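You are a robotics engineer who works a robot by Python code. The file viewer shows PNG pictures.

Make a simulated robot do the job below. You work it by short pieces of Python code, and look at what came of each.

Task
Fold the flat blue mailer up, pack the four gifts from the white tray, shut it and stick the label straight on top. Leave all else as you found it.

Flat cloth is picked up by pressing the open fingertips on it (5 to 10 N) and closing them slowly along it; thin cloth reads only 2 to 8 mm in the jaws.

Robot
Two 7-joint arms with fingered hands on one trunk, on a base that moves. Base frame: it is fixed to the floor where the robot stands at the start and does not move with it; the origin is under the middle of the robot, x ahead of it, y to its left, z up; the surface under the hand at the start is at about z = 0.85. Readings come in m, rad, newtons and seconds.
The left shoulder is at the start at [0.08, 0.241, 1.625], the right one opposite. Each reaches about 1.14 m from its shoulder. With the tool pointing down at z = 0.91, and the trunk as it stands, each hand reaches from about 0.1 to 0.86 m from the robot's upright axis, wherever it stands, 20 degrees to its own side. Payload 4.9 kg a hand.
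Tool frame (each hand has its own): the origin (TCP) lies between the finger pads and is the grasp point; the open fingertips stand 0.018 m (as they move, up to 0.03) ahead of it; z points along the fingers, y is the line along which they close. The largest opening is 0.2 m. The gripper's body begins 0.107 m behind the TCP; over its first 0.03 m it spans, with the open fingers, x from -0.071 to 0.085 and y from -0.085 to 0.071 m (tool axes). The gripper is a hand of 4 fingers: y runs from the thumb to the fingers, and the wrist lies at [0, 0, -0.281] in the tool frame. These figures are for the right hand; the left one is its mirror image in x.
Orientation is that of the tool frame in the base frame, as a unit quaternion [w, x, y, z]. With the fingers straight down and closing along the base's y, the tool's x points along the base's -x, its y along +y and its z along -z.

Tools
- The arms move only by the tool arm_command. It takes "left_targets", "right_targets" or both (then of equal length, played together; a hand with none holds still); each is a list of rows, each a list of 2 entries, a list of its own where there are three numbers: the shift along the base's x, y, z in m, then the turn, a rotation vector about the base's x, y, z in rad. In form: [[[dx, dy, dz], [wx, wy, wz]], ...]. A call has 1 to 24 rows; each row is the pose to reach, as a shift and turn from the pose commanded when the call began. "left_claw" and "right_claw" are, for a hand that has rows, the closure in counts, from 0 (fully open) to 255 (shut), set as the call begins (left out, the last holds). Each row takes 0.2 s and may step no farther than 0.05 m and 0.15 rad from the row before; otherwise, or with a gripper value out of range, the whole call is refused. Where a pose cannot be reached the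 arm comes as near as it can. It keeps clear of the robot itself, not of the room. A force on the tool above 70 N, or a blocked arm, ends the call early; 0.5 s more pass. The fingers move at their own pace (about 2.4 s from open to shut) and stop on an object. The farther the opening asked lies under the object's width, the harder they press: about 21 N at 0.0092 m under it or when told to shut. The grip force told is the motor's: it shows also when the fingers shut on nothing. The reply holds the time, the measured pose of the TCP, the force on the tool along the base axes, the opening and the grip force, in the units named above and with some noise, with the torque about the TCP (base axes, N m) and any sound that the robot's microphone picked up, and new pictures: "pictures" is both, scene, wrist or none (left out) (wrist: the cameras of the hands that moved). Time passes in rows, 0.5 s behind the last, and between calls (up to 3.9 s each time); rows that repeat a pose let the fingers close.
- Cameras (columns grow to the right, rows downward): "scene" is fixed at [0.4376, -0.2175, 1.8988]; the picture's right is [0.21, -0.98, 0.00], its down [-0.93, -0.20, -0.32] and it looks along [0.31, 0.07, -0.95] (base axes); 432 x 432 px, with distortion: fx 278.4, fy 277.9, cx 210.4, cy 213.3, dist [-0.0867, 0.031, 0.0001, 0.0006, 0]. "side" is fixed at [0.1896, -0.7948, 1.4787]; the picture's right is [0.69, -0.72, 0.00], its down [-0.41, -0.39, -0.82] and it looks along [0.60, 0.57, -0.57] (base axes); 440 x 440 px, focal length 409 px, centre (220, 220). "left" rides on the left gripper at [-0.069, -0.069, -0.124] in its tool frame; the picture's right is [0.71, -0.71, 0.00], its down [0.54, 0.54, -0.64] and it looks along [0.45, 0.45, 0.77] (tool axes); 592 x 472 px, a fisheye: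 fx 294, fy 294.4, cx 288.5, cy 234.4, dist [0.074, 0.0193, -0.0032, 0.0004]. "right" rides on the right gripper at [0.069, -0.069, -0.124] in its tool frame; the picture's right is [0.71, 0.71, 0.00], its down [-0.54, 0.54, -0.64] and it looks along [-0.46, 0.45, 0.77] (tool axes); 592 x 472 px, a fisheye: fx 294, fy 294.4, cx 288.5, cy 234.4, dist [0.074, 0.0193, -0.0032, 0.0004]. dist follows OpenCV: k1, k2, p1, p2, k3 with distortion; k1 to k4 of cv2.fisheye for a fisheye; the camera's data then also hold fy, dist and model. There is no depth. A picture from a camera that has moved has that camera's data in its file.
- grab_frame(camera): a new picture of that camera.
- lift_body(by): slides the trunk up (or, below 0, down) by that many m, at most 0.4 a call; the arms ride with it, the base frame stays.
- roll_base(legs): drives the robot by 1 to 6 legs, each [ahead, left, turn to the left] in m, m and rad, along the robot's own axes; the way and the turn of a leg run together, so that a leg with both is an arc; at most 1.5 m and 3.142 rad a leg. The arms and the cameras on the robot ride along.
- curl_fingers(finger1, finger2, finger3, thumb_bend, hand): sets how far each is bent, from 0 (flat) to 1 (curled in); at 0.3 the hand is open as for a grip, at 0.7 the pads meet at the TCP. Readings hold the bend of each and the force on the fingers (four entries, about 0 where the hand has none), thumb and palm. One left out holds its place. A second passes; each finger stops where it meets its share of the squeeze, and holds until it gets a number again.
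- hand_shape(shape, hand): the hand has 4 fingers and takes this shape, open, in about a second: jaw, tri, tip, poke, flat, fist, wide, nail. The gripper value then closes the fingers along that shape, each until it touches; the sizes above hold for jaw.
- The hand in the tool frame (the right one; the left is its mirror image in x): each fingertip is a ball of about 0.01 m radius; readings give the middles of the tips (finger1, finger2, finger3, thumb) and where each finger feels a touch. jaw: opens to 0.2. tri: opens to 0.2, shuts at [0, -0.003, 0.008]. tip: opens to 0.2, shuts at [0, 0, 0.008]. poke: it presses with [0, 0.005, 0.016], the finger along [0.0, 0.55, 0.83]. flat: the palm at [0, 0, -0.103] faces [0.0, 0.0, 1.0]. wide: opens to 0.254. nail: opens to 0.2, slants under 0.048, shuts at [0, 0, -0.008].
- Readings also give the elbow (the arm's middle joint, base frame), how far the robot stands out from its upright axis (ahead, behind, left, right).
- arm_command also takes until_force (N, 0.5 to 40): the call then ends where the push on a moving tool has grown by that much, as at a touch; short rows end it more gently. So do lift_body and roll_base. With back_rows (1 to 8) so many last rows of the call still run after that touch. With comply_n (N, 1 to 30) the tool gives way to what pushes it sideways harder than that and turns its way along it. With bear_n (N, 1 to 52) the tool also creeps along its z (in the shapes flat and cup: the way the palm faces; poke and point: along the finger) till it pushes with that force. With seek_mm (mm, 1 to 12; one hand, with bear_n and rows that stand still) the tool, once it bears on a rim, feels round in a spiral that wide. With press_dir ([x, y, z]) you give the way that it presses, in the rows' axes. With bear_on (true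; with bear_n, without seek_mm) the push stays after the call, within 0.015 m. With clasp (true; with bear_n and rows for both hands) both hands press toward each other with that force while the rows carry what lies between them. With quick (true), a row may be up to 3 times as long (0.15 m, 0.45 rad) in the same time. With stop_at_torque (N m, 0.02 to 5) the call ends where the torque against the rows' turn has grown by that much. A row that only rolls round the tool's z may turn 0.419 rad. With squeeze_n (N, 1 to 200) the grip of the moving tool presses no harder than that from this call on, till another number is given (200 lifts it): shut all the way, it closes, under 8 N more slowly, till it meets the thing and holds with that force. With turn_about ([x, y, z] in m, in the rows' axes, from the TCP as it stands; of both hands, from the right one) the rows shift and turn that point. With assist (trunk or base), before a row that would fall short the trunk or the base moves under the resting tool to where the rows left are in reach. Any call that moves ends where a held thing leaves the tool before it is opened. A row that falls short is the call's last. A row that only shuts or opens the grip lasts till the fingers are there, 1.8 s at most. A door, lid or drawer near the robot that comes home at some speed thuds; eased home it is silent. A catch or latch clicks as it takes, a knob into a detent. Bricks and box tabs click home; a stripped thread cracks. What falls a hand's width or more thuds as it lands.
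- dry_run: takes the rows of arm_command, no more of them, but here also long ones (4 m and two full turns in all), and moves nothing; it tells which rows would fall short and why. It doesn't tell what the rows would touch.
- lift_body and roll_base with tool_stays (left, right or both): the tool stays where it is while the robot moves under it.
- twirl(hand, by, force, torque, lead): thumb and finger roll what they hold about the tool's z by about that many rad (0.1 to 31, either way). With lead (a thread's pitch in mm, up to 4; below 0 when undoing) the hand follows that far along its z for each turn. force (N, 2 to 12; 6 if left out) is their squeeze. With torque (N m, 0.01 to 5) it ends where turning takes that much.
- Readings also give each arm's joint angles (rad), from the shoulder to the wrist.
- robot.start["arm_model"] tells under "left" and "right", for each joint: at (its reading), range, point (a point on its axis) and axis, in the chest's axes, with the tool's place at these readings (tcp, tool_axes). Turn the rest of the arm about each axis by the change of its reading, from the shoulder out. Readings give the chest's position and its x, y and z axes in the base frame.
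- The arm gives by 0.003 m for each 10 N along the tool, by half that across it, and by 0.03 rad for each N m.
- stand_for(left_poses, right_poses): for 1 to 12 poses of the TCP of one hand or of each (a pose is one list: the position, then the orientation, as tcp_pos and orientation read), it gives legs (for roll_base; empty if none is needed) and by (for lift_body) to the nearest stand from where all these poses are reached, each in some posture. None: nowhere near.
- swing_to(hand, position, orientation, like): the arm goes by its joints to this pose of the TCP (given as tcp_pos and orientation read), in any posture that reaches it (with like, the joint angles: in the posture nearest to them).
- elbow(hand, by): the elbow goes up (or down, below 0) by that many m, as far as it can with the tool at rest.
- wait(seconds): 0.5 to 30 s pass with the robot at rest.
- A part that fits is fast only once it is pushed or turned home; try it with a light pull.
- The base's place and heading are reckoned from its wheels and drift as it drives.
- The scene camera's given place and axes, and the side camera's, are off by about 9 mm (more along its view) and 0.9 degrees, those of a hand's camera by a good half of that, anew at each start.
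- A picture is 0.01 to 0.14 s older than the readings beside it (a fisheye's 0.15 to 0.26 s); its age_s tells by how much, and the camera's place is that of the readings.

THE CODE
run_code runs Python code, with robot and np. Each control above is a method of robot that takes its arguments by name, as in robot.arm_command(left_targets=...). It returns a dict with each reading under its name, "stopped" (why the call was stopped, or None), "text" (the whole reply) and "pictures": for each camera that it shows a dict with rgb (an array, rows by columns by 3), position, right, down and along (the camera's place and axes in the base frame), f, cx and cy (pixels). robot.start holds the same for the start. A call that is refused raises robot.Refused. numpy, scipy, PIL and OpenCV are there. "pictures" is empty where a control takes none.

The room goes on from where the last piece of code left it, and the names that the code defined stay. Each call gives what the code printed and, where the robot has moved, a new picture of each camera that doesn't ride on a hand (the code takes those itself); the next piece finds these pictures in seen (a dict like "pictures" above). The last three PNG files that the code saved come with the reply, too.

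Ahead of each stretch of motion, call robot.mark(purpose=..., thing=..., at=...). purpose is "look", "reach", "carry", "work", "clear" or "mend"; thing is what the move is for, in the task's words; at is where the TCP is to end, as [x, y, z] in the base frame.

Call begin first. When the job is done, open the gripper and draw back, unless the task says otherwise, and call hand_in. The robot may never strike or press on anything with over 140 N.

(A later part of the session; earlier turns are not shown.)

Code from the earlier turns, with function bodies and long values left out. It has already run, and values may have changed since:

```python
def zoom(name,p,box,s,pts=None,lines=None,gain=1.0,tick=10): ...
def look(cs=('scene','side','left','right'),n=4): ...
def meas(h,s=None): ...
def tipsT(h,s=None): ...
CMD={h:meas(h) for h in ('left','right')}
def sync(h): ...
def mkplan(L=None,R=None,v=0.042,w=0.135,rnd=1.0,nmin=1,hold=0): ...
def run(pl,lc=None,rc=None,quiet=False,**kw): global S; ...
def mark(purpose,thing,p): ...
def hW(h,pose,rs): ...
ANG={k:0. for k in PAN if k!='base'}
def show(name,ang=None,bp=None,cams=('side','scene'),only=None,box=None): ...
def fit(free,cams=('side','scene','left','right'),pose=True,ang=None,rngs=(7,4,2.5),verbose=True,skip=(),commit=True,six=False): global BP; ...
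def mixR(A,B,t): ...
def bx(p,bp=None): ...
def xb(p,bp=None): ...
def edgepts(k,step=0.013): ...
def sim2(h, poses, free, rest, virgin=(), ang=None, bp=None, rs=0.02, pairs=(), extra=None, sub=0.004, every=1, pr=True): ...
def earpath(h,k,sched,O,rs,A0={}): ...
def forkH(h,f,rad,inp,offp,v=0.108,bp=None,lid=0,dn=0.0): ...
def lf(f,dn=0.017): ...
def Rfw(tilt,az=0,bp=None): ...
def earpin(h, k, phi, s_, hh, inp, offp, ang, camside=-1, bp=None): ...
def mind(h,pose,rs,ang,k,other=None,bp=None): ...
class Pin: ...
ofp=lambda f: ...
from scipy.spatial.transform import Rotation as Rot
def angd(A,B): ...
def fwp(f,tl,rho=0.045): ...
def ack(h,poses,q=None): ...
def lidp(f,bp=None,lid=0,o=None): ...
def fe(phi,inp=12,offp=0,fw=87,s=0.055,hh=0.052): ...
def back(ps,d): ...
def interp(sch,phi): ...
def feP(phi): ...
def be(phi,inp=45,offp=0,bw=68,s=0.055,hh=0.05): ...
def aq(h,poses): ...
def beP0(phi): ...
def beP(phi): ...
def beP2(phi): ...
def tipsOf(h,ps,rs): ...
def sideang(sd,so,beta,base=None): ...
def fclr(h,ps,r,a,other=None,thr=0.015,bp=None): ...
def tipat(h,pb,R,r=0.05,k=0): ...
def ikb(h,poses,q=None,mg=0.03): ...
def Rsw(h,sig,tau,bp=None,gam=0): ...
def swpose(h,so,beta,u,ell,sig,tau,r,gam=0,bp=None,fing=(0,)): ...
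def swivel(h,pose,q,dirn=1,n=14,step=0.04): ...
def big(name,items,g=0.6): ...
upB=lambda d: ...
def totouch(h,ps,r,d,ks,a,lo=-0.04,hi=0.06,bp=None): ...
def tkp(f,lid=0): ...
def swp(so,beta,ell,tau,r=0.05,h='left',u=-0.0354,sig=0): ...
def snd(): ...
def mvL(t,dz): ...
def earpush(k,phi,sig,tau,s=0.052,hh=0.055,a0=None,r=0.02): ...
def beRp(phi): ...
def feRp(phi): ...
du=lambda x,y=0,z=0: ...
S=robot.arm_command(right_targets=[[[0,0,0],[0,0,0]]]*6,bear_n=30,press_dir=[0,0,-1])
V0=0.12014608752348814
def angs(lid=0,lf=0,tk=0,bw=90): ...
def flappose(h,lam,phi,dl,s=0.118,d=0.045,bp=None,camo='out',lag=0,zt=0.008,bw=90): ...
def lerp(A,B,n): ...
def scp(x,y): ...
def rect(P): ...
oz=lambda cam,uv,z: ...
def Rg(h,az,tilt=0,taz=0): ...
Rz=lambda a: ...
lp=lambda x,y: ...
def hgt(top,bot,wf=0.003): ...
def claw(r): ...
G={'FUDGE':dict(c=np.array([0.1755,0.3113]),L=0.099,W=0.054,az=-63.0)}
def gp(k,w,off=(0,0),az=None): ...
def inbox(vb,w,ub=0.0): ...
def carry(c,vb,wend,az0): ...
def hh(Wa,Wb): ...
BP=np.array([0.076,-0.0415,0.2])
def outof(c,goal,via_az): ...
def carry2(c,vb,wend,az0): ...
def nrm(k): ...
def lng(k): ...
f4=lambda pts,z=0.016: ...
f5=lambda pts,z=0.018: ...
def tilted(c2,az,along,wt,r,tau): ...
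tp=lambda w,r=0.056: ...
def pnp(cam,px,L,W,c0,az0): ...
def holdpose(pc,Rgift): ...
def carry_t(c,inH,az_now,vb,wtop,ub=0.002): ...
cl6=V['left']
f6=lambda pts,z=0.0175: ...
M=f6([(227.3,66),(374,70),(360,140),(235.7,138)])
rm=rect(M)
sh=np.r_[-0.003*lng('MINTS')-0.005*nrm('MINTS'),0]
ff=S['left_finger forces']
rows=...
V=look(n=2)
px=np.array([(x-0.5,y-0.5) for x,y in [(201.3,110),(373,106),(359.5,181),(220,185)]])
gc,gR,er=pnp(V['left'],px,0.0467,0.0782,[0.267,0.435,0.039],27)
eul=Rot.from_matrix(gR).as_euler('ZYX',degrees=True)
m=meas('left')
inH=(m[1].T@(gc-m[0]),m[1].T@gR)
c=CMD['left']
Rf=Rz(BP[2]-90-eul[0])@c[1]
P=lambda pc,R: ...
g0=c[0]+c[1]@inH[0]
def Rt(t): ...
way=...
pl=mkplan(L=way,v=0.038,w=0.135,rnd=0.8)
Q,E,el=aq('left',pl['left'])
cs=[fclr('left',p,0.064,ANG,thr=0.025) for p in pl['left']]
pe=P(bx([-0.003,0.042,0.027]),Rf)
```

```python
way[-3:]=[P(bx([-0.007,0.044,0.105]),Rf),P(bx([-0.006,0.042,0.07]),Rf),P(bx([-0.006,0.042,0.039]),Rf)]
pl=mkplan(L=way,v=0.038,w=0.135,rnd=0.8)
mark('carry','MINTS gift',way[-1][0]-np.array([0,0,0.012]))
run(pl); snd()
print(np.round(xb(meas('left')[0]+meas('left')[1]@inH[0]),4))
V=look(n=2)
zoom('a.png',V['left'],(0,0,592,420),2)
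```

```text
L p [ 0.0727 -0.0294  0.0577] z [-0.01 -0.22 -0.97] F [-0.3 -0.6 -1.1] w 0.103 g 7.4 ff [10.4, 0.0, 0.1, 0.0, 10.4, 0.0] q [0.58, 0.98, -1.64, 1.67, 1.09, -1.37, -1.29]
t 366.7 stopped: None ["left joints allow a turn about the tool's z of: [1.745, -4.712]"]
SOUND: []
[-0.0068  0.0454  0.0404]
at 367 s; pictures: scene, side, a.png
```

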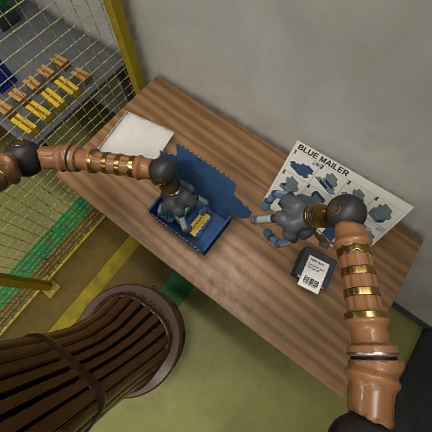

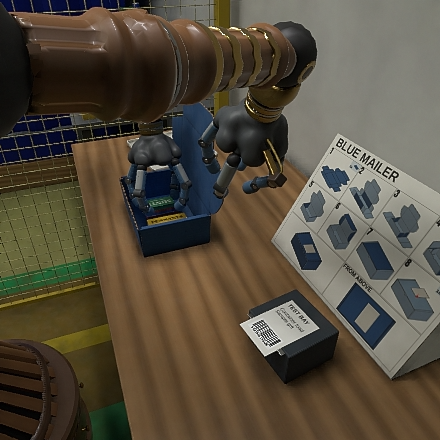

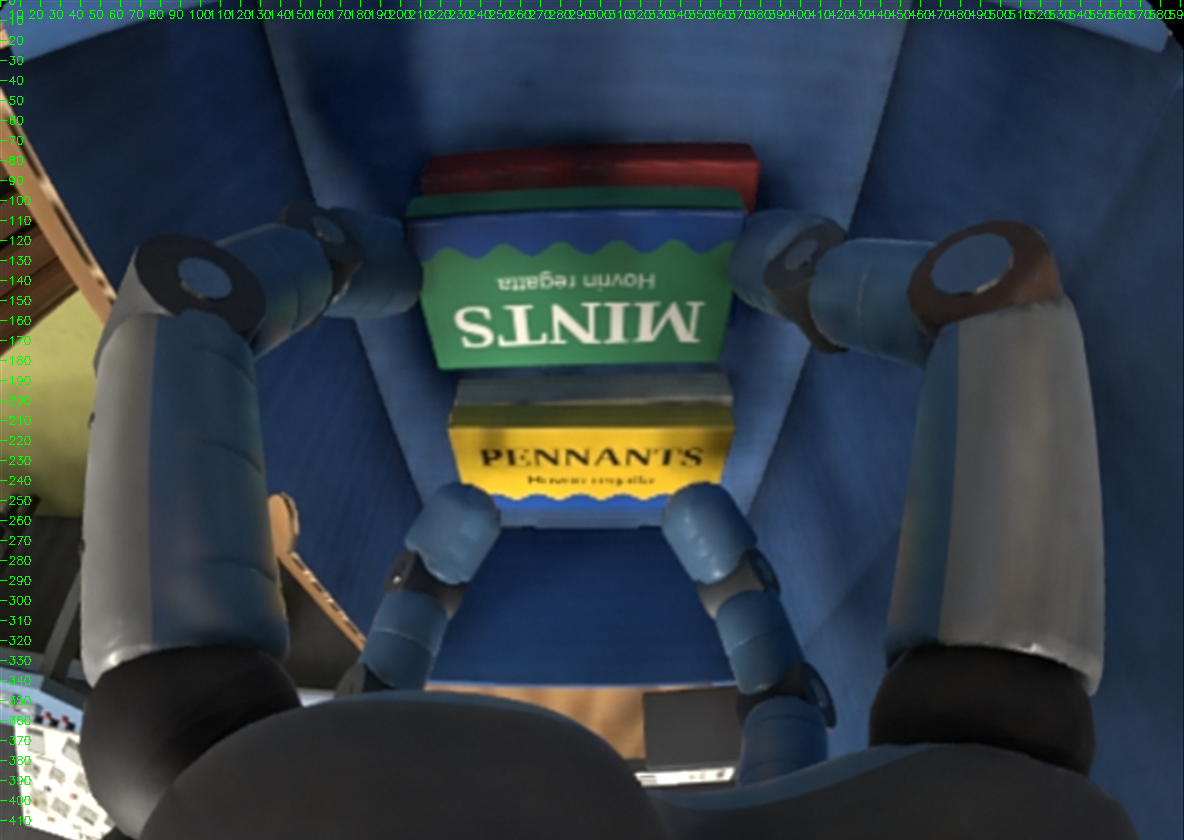

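```python
c=CMD['left']
pl=mkplan(L=[(c[0]+np.array([0.001,-0.003,-0.006]),c[1]),(c[0]+np.array([0.001,-0.003,-0.018]),c[1])],v=0.004,rnd=0.3)
mark('carry','MINTS gift',c[0]+np.array([0,-0.003,-0.013]))
run(pl,until_force=2.5)
gz=xb(meas('left')[0]+meas('left')[1]@inH[0]); print(np.round(gz,4))
if gz[2]<0.032:
    c=CMD['left']
    pl=mkplan(L=[(c[0]+np.array([-0.002,0.002,0.04]),c[1]),(c[0]+np.array([-0.008,0.012,0.085]),c[1]),(c[0]+np.array([-0.016,0.04,0.115]),c[1])],v=0.036,rnd=0.8)
    pl['left']=[c,(c[0]+np.array([0,0,0.001]),c[1]),(c[0]+np.array([0,0,0.012]),c[1])]+pl['left']
    print([min([99]+list(fclr('left',p,0.076,ANG,thr=0.03).values())) for p in pl['left']])
    mark('clear','MINTS gift',pl['left'][-1][0])
    run(pl,lc=claw(0.077)); snd()
V=look()
r=fit(['bw','lid','fw'])
show('a.png',ANG,BP,['left','right'])
show('b.png',ANG,BP,['scene','side'],box={'side': (40, 80, 320, 380), 'scene': (100, 130, 310, 330)})
```

```text
L p [ 0.0722 -0.0332  0.0496] z [-0.01 -0.22 -0.97] F [0.5 0.  0.3] w 0.1028 g 7.7 ff [10.8, 0.0, 0.0, 0.0, 11.1, 0.1] q [0.57, 0.97, -1.65, 1.65, 1.08, -1.36, -1.3]
t 368.1 stopped: stopped in row 4 (left hand): the force on the tool changed by as much as was asked; the commanded pose now lies on the row's line, as far along as the tool got ["left joints allow a turn about the tool's z of: [1.745, -4.887]", "stopped in row 4 (left hand): the force on the tool changed by as much as was asked; the commanded pose now lies on the row's line, as far along as the tool got"]
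[-0.0075  0.0416  0.0323]
BP [ 0.0744 -0.0427 -0.124 ] {'bw': (86.1, 46), 'lid': (0.0, 61), 'fw': (87.9, 156)} n [307, 324, 94, 384] med 1.02
at 368 s; pictures: scene, side, a.png, b.png
```

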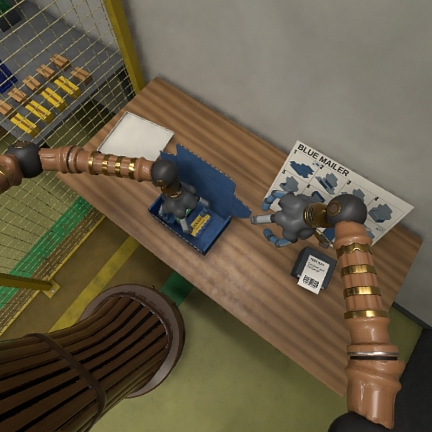

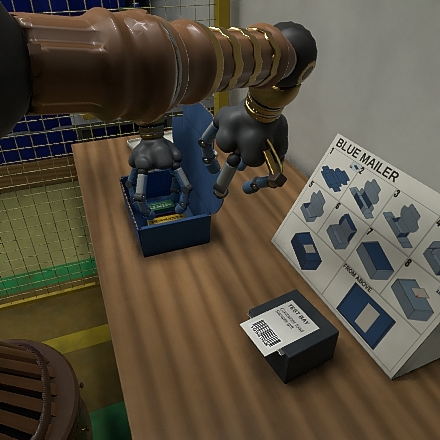

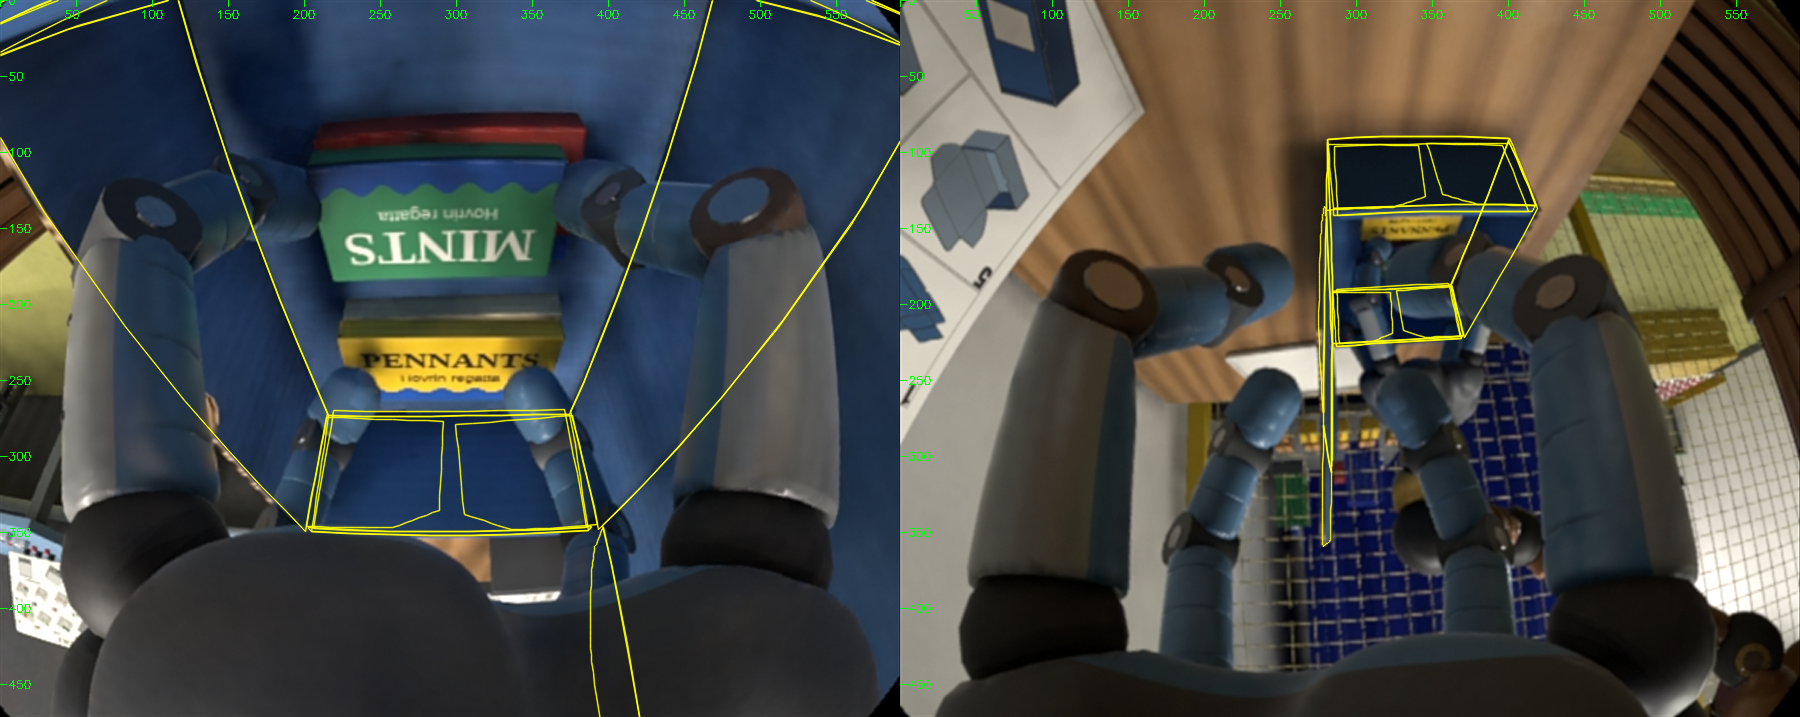

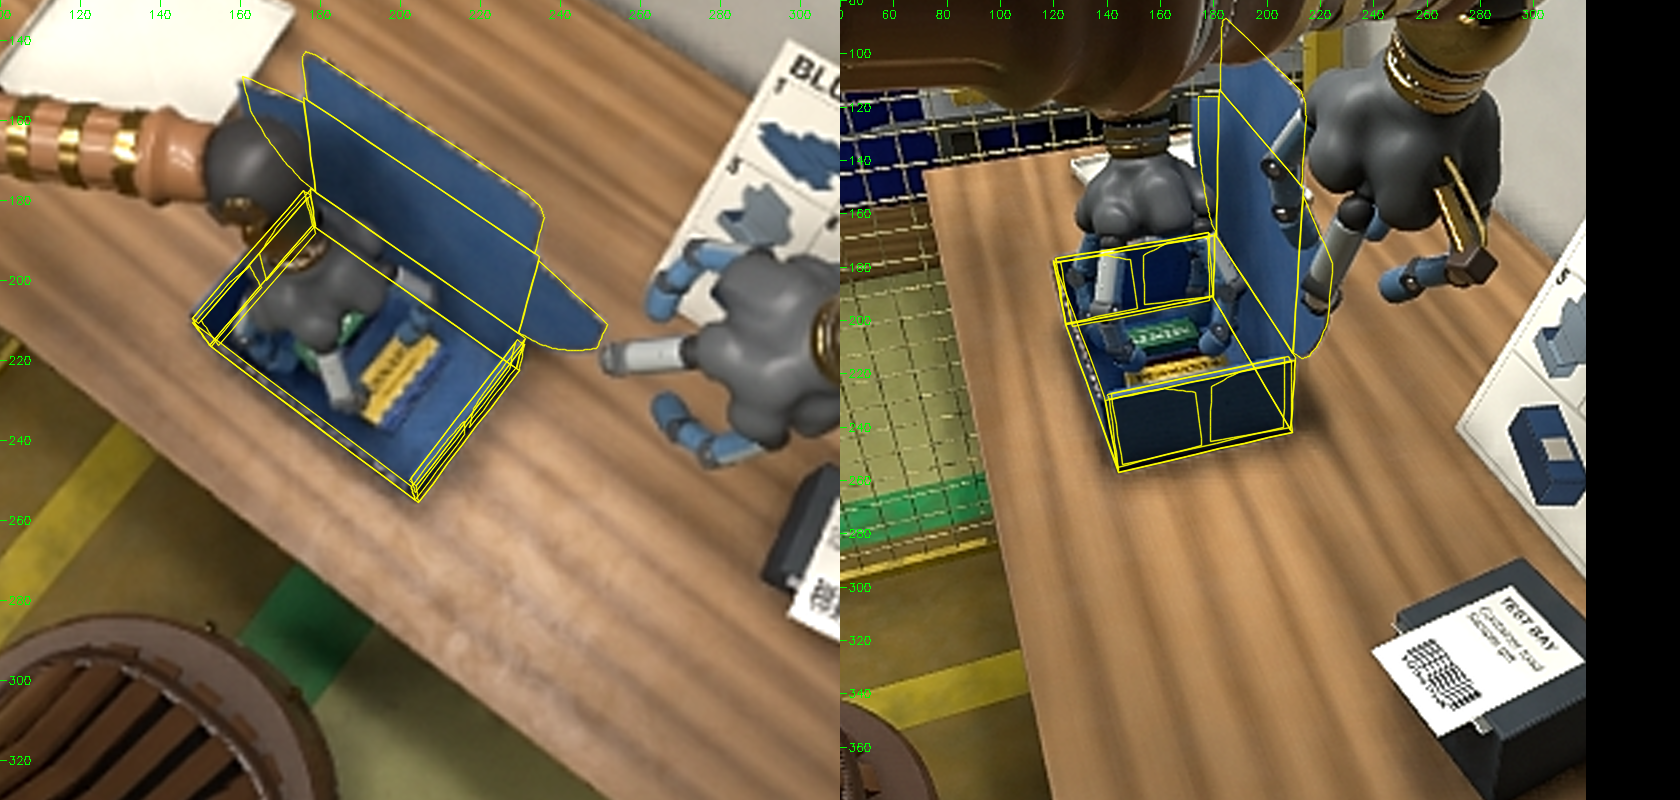

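```python
c=CMD['left']
pl=mkplan(L=[(c[0]+np.array([-0.002,0.002,0.04]),c[1]),(c[0]+np.array([-0.008,0.012,0.085]),c[1]),(c[0]+np.array([-0.016,0.04,0.115]),c[1])],v=0.036,rnd=0.8)
pl['left']=[(c[0]+np.array([0,0,-0.001]),c[1]),(c[0]+np.array([0,0,0.0]),c[1]),(c[0]+np.array([0,0,0.012]),c[1])]+pl['left']
print([min([99]+list(fclr('left',p,0.076,ANG,thr=0.03).values())) for p in pl['left']])
mark('clear','MINTS gift',pl['left'][-1][0])
run(pl,lc=claw(0.077)); snd()
V=look()
r=fit(['bw','fw'])
show('a.png',ANG,BP,['left','right'])
# check the sign of the outward lean for the flap pinch
for h in ('left','right'):
    for lag in (0,20): print(h,lag,np.round(flappose(h,0,90,62,camo='dn',lag=lag)[1][:,2],2))
```

```text
[10, 10, 12, 12, 13, 30, 99]
L p [0.0592 0.004  0.1639] z [-0.01 -0.22 -0.97] F [-0.4 -0.1 -0.4] w 0.1348 g 0.0 ff [0.0, 0.0, 0.1, 0.0, 0.0, 0.0] q [0.67, 1.07, -1.56, 1.87, 1.19, -1.52, -1.22]
t 370.1 stopped: None ["left joints allow a turn about the tool's z of: [1.745, -4.538]"]
SOUND: []
BP [ 0.0741 -0.0429 -0.2119] {'bw': (85.9, 67), 'fw': (87.7, 186)} n [387, 316, 282, 408] med 1.02
left 0 [ 0.47 -0.   -0.88]
left 20 [ 0.44 -0.34 -0.83]
right 0 [ 0.47 -0.   -0.88]
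right 20 [ 0.44  0.34 -0.83]
at 370 s; pictures: scene, side, a.png
```

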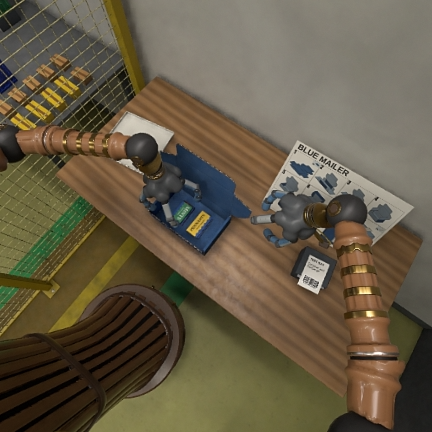

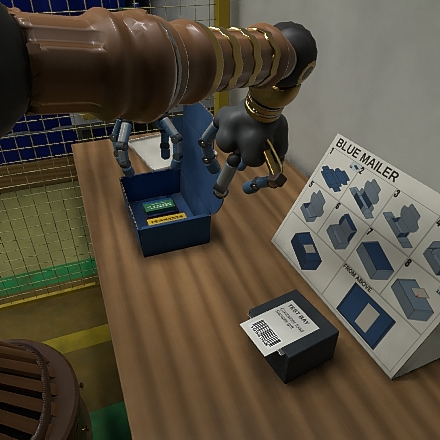

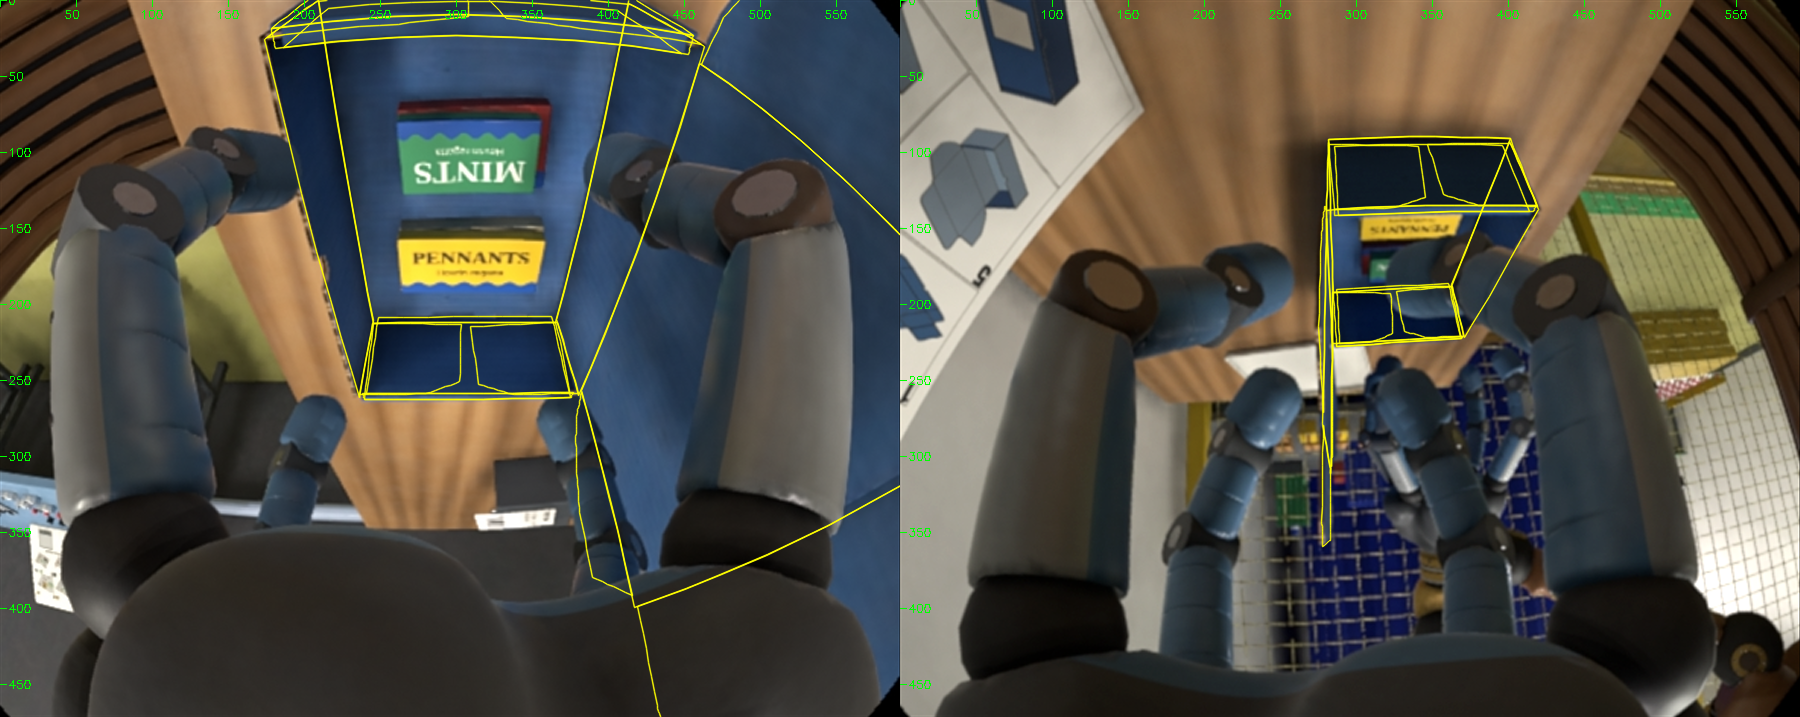

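```python
BP=np.array([0.0745,-0.0425,-0.1]); ANG.update(bw=86,fw=87,lid=0)
def angs(lid=0,lf=0,tk=0,bw=86):
    a=dict(ANG); a.update(lid=lid,lfL=lf,lfR=lf,tk=tk,bw=bw,fw=87); return a
def sched():
    out=[]
    for ph in np.linspace(0,102,15)[1:]:
        out.append((0,ph,86+2*ph/102,62,np.interp(ph,[0,40,102],[0,0,16])))
    for la in np.linspace(0,46,8)[1:]:
        out.append((la,np.interp(la,[0,30,46],[102,102,95]),np.interp(la,[0,15],[88,90]),62+0.12*la,np.interp(la,[0,30,46],[16,18,14])))
    return out
SCH=sched()
FP={h:[flappose(h,la,ph,dl,camo='dn',lag=lg,zt=0.003,bw=bw) for la,ph,bw,dl,lg in SCH] for h in ('left','right')}
GR={h:flappose(h,0,0,62,camo='dn',zt=0.003,bw=86) for h in ('left','right')}
PRE={h:(GR[h][0]-0.06*GR[h][1][:,2],GR[h][1]) for h in GR}
c=CMD['left']
wayL=[(np.array([0.075,0.10,0.235]),mixR(c[1],GR['left'][1],0.6)),(PRE['left'][0]+np.array([-0.03,0.022,0.024]),GR['left'][1]),PRE['left']]
pl=mkplan(L=wayL,R=[PRE['right']],v=0.035,w=0.12,rnd=0.6)
for h in ('left','right'):
    path=pl[h]+lerp(PRE[h],GR[h],3)+FP[h]
    Q,E,el=aq(h,path); n=len(pl[h])+3
    print(h,max(E),[min([99]+list(fclr(h,p,0.04,ANG,thr=0.03).values())) for p in path[:n]])
    for i in (0,6,13,16,18,20):
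        la,ph,bw,dl,lg=SCH[i]; k={a:b for a,b in fclr(h,FP[h][i],0.016,angs(la,ph,0,bw),thr=0.02).items() if ':lf' not in a}
        print('  ',round(la),round(ph),np.round(FP[h][i][0],3),np.round(FP[h][i][1][:,2],2),np.round(Q[n+i],2),np.round(el[n+i],2),k)
print([hh(hW('left',a,[0.016]*4),hW('right',b,[0.016]*4)) for a,b in zip(FP['left'],FP['right'])])
print(max(angd(a[1],b[1]) for a,b in zip([GR['left']]+FP['left'],FP['left'])))
```

```text
left 8.243960798524323e-05 [99, 99, 99, 24, 29, 99, 99, 99, 19, 15, 15]
   0 7 [0.164 0.124 0.203] [-0.   -0.47 -0.88] [ 0.81  1.07 -1.38  1.58  1.44 -1.44 -1.55] [-0.18  0.48  0.4 ] {}
   0 51 [0.131 0.107 0.205] [ 0.29 -0.33 -0.9 ] [ 0.93  0.94 -1.45  1.95  1.   -1.42 -0.6 ] [-0.23  0.48  0.35] {}
   0 102 [0.118 0.069 0.204] [ 0.47 -0.18 -0.87] [ 0.85  0.74 -1.42  2.09  0.55 -1.6   0.26] [-0.25  0.42  0.28] {'f2:lid': 17, 'f2:tk': 16, 'f3:lid': 19}
   20 102 [0.073 0.069 0.18 ] [ 0.73 -0.21 -0.65] [ 1.29  0.6  -1.92  2.28  0.1  -1.28  0.24] [-0.38  0.43  0.23] {'f2:lid': 17, 'f2:tk': 13, 'f3:lid': 19}
   33 101 [0.053 0.07  0.159] [ 0.84 -0.22 -0.49] [ 1.5   0.64 -2.24  2.27 -0.22 -1.01  0.36] [-0.43  0.46  0.24] {'f2:lid': 16, 'f2:tk': 12, 'f3:lid': 19}
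   46 95 [0.038 0.074 0.133] [ 0.92 -0.21 -0.34] [ 1.64  0.66 -2.46  2.19 -0.61 -0.82  0.49] [-0.47  0.46  0.24] {'f2:lid': 17, 'f2:tk': 12, 'f3:lid': 20, 'th:soL': 20, 'th:ssL': 20}
right 0.00018295522318240628 [99, 99, 99, 99, 99, 99, 99, 99, 19, 15, 15]
   0 7 [ 0.164 -0.209  0.203] [ 0.    0.47 -0.88] [ 0.89  1.44 -1.79  1.6   1.84 -1.05 -1.6 ] [-0.16 -0.59  0.54] {}
   0 51 [ 0.131 -0.192  0.205] [ 0.29  0.33 -0.9 ] [ 0.95  1.55 -1.91  1.97  1.29 -0.82 -0.34] [-0.18 -0.61  0.59] {}
   0 102 [ 0.118 -0.154  0.204] [ 0.47  0.17 -0.87] [ 0.91  1.34 -1.83  2.13  0.79 -1.18  0.75] [-0.17 -0.58  0.5 ] {'f2:lid': 17, 'f2:tk': 16, 'f3:lid': 19}
   20 102 [ 0.073 -0.154  0.18 ] [ 0.73  0.2  -0.65] [ 1.08  1.17 -2.08  2.31  0.11 -1.17  0.9 ] [-0.24 -0.61  0.42] {'f2:lid': 17, 'f2:tk': 13, 'f3:lid': 19}
   33 101 [ 0.052 -0.155  0.159] [ 0.84  0.22 -0.49] [ 1.18  1.07 -2.28  2.3  -0.31 -1.12  0.95] [-0.29 -0.61  0.37] {'f2:lid': 16, 'f2:tk': 12, 'f3:lid': 19}
   46 95 [ 0.037 -0.159  0.133] [ 0.92  0.21 -0.34] [ 1.24  1.01 -2.44  2.21 -0.69 -1.1   1.  ] [-0.32 -0.6   0.34] {'f2:lid': 17, 'f2:tk': 12, 'f3:lid': 20, 'th:soR': 20, 'th:ssR': 20}
[0.267, 0.256, 0.243, 0.23, 0.217, 0.205, 0.195, 0.186, 0.178, 0.17, 0.164, 0.157, 0.14, 0.117, 0.119, 0.12, 0.121, 0.122, 0.125, 0.132, 0.14]
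7.287112823993279
at 370 s; pictures: none, as the robot has not moved
```

```python
mark('reach','lid flaps of the blue mailer',PRE['left'][0])
run(pl,lc=claw(0.038),rc=claw(0.038)); snd()
V=look()
r=fit(['bw','lid'],commit=True)
show('a.png',ANG,BP,['left','right'])
for h in ('left','right'): print(np.round(CMD[h][0]-meas(h)[0],4),round(angd(CMD[h][1],meas(h)[1]),2))
```

```text
L p [0.1733 0.1558 0.2531] z [-0.06 -0.47 -0.88] F [ 0.4 -0.5 -0.3] w 0.0551 g 0.0 ff [0.1, 0.0, 0.0, 0.0, 0.0, 0.0] q [0.81, 1.13, -1.31, 1.54, 1.54, -1.55, -1.7]
R p [ 0.1731 -0.2389  0.2548] z [-0.06  0.47 -0.88] F [-0.2  0.6  0.1] w 0.0559 g 0.1 ff [0.0, 0.0, 0.0, 0.0, 0.0, 0.0] q [0.92, 1.48, -1.7, 1.56, 1.92, -1.2, -1.78]
t 372.8 stopped: None ["left joints allow a turn about the tool's z of: [1.222, -4.712]", "right joints allow a turn about the tool's z of: [5.236, -1.222]"]
SOUND: []
BP [ 0.0753 -0.0421  0.1439] {'bw': (86.8, 79), 'lid': (-1.4, 98)} n [435, 421, 417, 424] med 1.15
[ 0.0011 -0.0038  0.0022] 0.3
[0.0006 0.0015 0.0005] 0.29
at 373 s; pictures: scene, side, a.png
```

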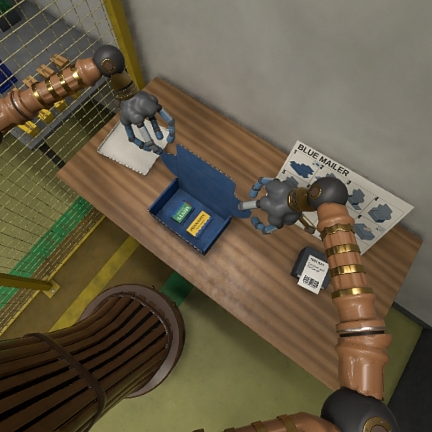

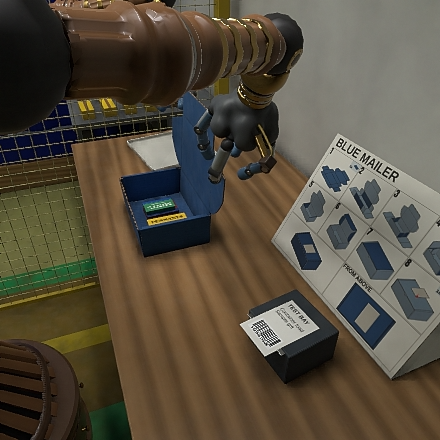

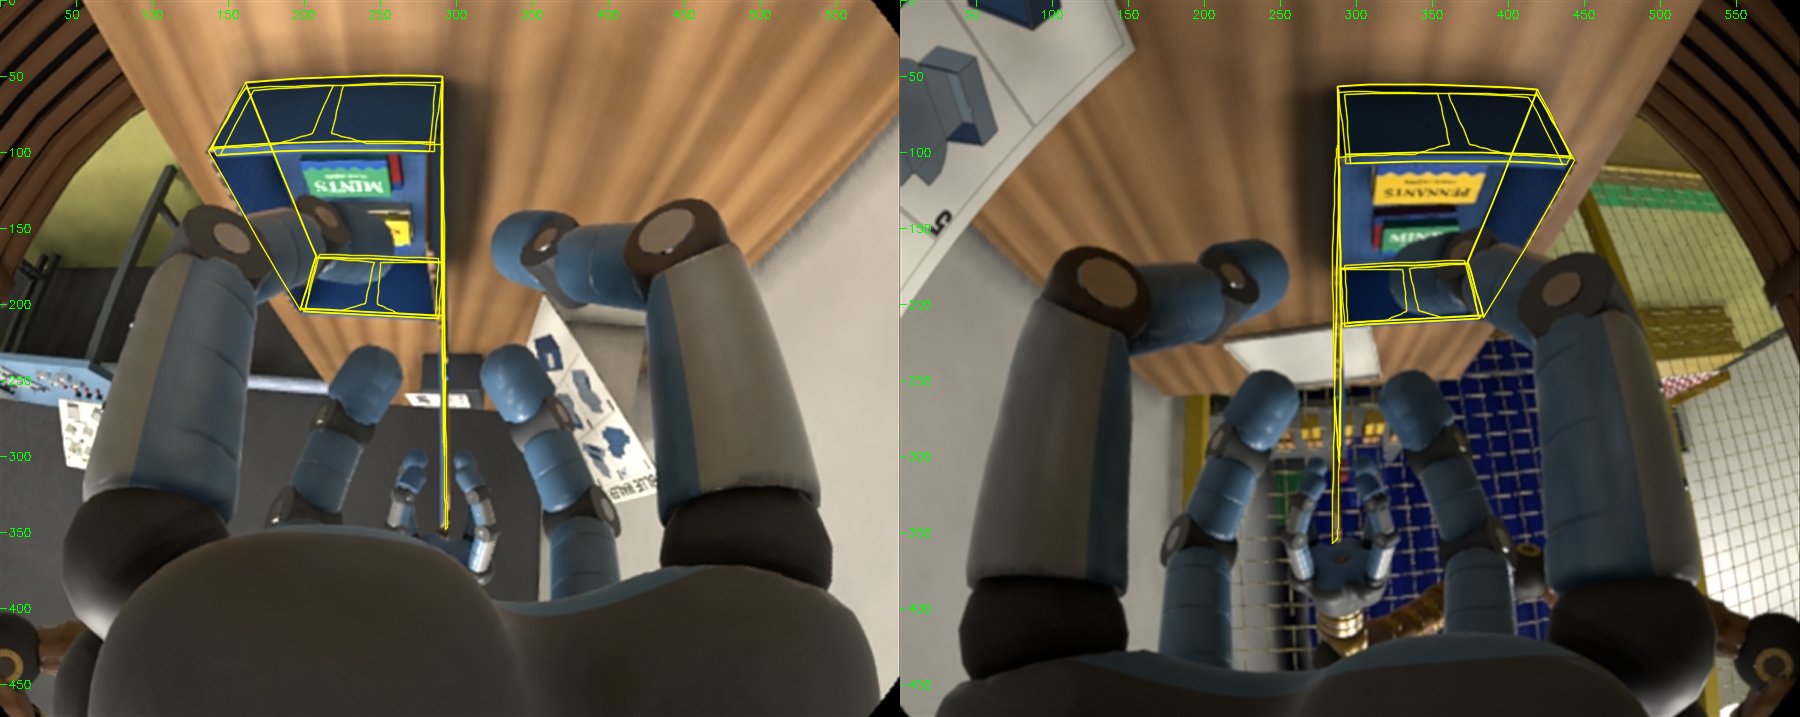

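```python
BP=np.array([0.075,-0.0423,0.0]); ANG.update(bw=86,lid=0)
for h in ('left','right'):
    m=meas(h); CMD[h]=(0.3*CMD[h][0]+0.7*m[0],CMD[h][1])
GR={h:flappose(h,0,0,62,camo='dn',zt=0.003,bw=86) for h in ('left','right')}
A_={h:(GR[h][0]-0.005*GR[h][1][:,2],GR[h][1]) for h in GR}
pl=mkplan(L=[A_['left']],R=[A_['right']],v=0.02)
for h in ('left','right'): pl[h]+= [A_[h]]*2+[(A_[h][0]+t*0.005*GR[h][1][:,2],GR[h][1]) for t in (0,0.3,0.7,1,1,1)]
mark('reach','lid flaps of the blue mailer',GR['left'][0])
run({h:pl[h][:3] for h in pl})
run({h:pl[h][4:] for h in pl},lc=255,rc=255,squeeze_n=16); snd()
V=look()
show('a.png',ANG,BP,['left','right'])
for h in ('left','right'): print(np.round([xb(t) for t in tipsT(h)],4).tolist())
```

```text
L p [0.1738 0.124  0.2095] z [-0.06 -0.47 -0.88] F [ 0.   0.1 -0.4] w 0.0551 g 0.1 ff [0.1, 0.0, 0.0, 0.0, 0.0, 0.0] q [0.78, 1.09, -1.36, 1.52, 1.5, -1.48, -1.7]
R p [ 0.1706 -0.2071  0.2059] z [-0.06  0.47 -0.88] F [-0.2  0.   0.1] w 0.0559 g 0.1 ff [0.0, 0.0, 0.1, 0.0, 0.0, 0.1] q [0.87, 1.43, -1.76, 1.54, 1.88, -1.13, -1.76]
t 374.6 stopped: None ["left joints allow a turn about the tool's z of: [1.222, -4.712]", "right joints allow a turn about the tool's z of: [5.236, -1.222]"]
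L p [0.1746 0.1225 0.2067] z [-0.06 -0.47 -0.88] F [0.9 1.1 8.4] w 0.0042 g 15.8 ff [12.5, 16.3, 23.0, 0.1, 19.4, 0.1] q [0.77, 1.08, -1.36, 1.51, 1.49, -1.48, -1.7]
R p [ 0.1709 -0.2065  0.2053] z [-0.07  0.47 -0.88] F [0.3 1.1 7.9] w 0.0069 g 16.0 ff [19.3, 21.7, 14.2, 0.0, 15.5, 0.0] q [0.86, 1.42, -1.76, 1.53, 1.88, -1.13, -1.77]
t 378.2 stopped: None ["left joints allow a turn about the tool's z of: [1.222, -4.712]", "right joints allow a turn about the tool's z of: [5.236, -1.222]"]
SOUND: []
[[0.088, 0.1687, 0.1983], [0.0909, 0.1543, 0.2041], [0.1072, 0.1541, 0.2028], [0.1056, 0.1666, 0.1956]]
[[0.0872, -0.1671, 0.1954], [0.0882, -0.154, 0.2019], [0.1056, -0.1546, 0.2024], [0.1044, -0.1689, 0.1945]]
at 378 s; pictures: scene, side, a.png
```

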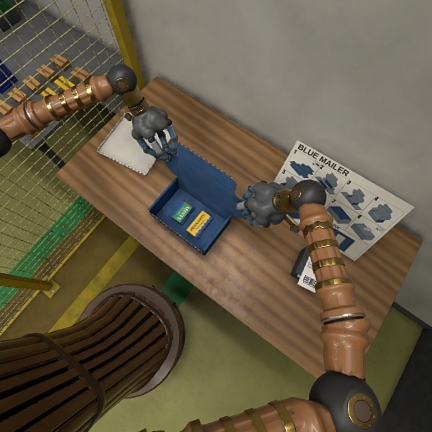

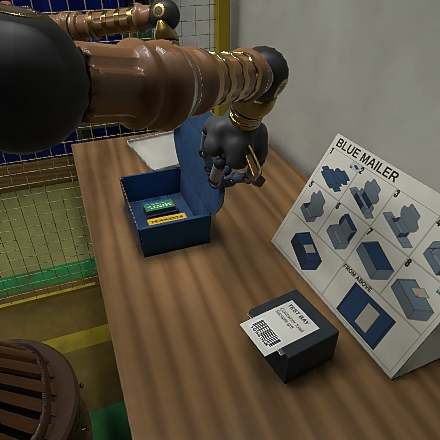

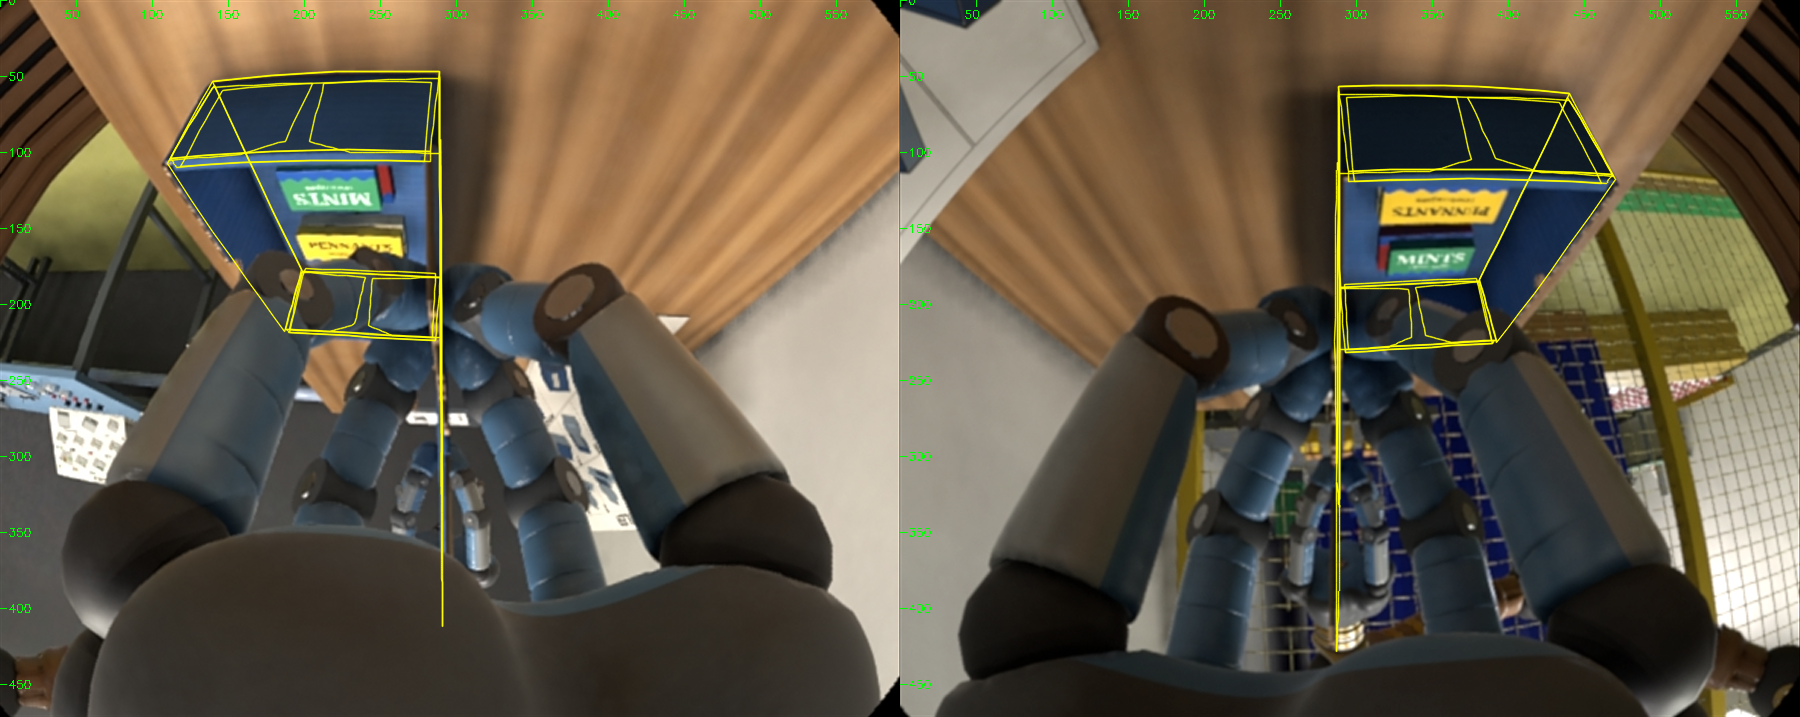

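```python
GP={}
for h in ('left','right'):
    t=np.mean(tipsT(h),0); tb=xb(t); m=meas(h)
    GP[h]=dict(d=abs(tb[1])-V0,s=(tb[2]-0.0806)/np.sin(np.radians(86))-0.001,zt=float((m[1].T@(t-m[0]))[2]))
print(GP)
def fpose(h,la,ph,bw,dl,lg): return flappose(h,la,ph,dl,camo='dn',lag=lg,bw=bw,**GP[h])
for h in GP:
    print(np.round(fpose(h,0,0,86,62,0)[0]-meas(h)[0],4),np.round(CMD[h][0]-meas(h)[0],4))
FP={h:[fpose(h,*s) for s in SCH] for h in GP}
mark('work','lid flaps of the blue mailer',FP['left'][6][0])
run({h:FP[h][:7] for h in FP},until_force=22); snd()
V=look()
a=angs(0,SCH[6][1],0,SCH[6][2])
show('a.png',a,BP,['left','right'])
show('b.png',a,BP,['scene','side'],box={'side': (40, 80, 320, 380), 'scene': (100, 130, 310, 330)})
print(np.round(S['left_moment'],2),np.round(S['right_moment'],2))
```

```text
{'left': {'d': np.float64(0.040778177628568155), 's': np.float64(0.1189109695962398), 'zt': 0.007625000000000037}, 'right': {'d': np.float64(0.040997149565784), 's': np.float64(0.11722891605030962), 'zt': 0.007350000000000004}}
[-0.0034 -0.0003  0.0007] [-0.0037  0.0018 -0.0043]
[ 0.0002 -0.0004  0.0002] [-0.     -0.0024 -0.0029]
L p [0.1366 0.1072 0.2108] z [ 0.29 -0.33 -0.9 ] F [-0.2  4.4  0.6] w 0.0042 g 15.3 ff [11.2, 16.7, 22.3, 0.0, 23.2, 0.0] q [0.93, 0.95, -1.44, 1.96, 1.0, -1.43, -0.59]
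R p [ 0.1326 -0.1907  0.2066] z [ 0.29  0.33 -0.9 ] F [-1.2 -2.4  2.8] w 0.007 g 15.8 ff [18.8, 22.2, 14.5, 0.0, 17.8, 0.0] q [0.96, 1.56, -1.91, 1.99, 1.28, -0.82, -0.32]
t 380.5 stopped: None ["left joints allow a turn about the tool's z of: [2.793, -4.014]", "right joints allow a turn about the tool's z of: [4.014, -3.142]"]
SOUND: []
[ 0.07 -0.09  0.04] [-0.06  0.01  0.01]
at 380 s; pictures: scene, side, a.png, b.png
```

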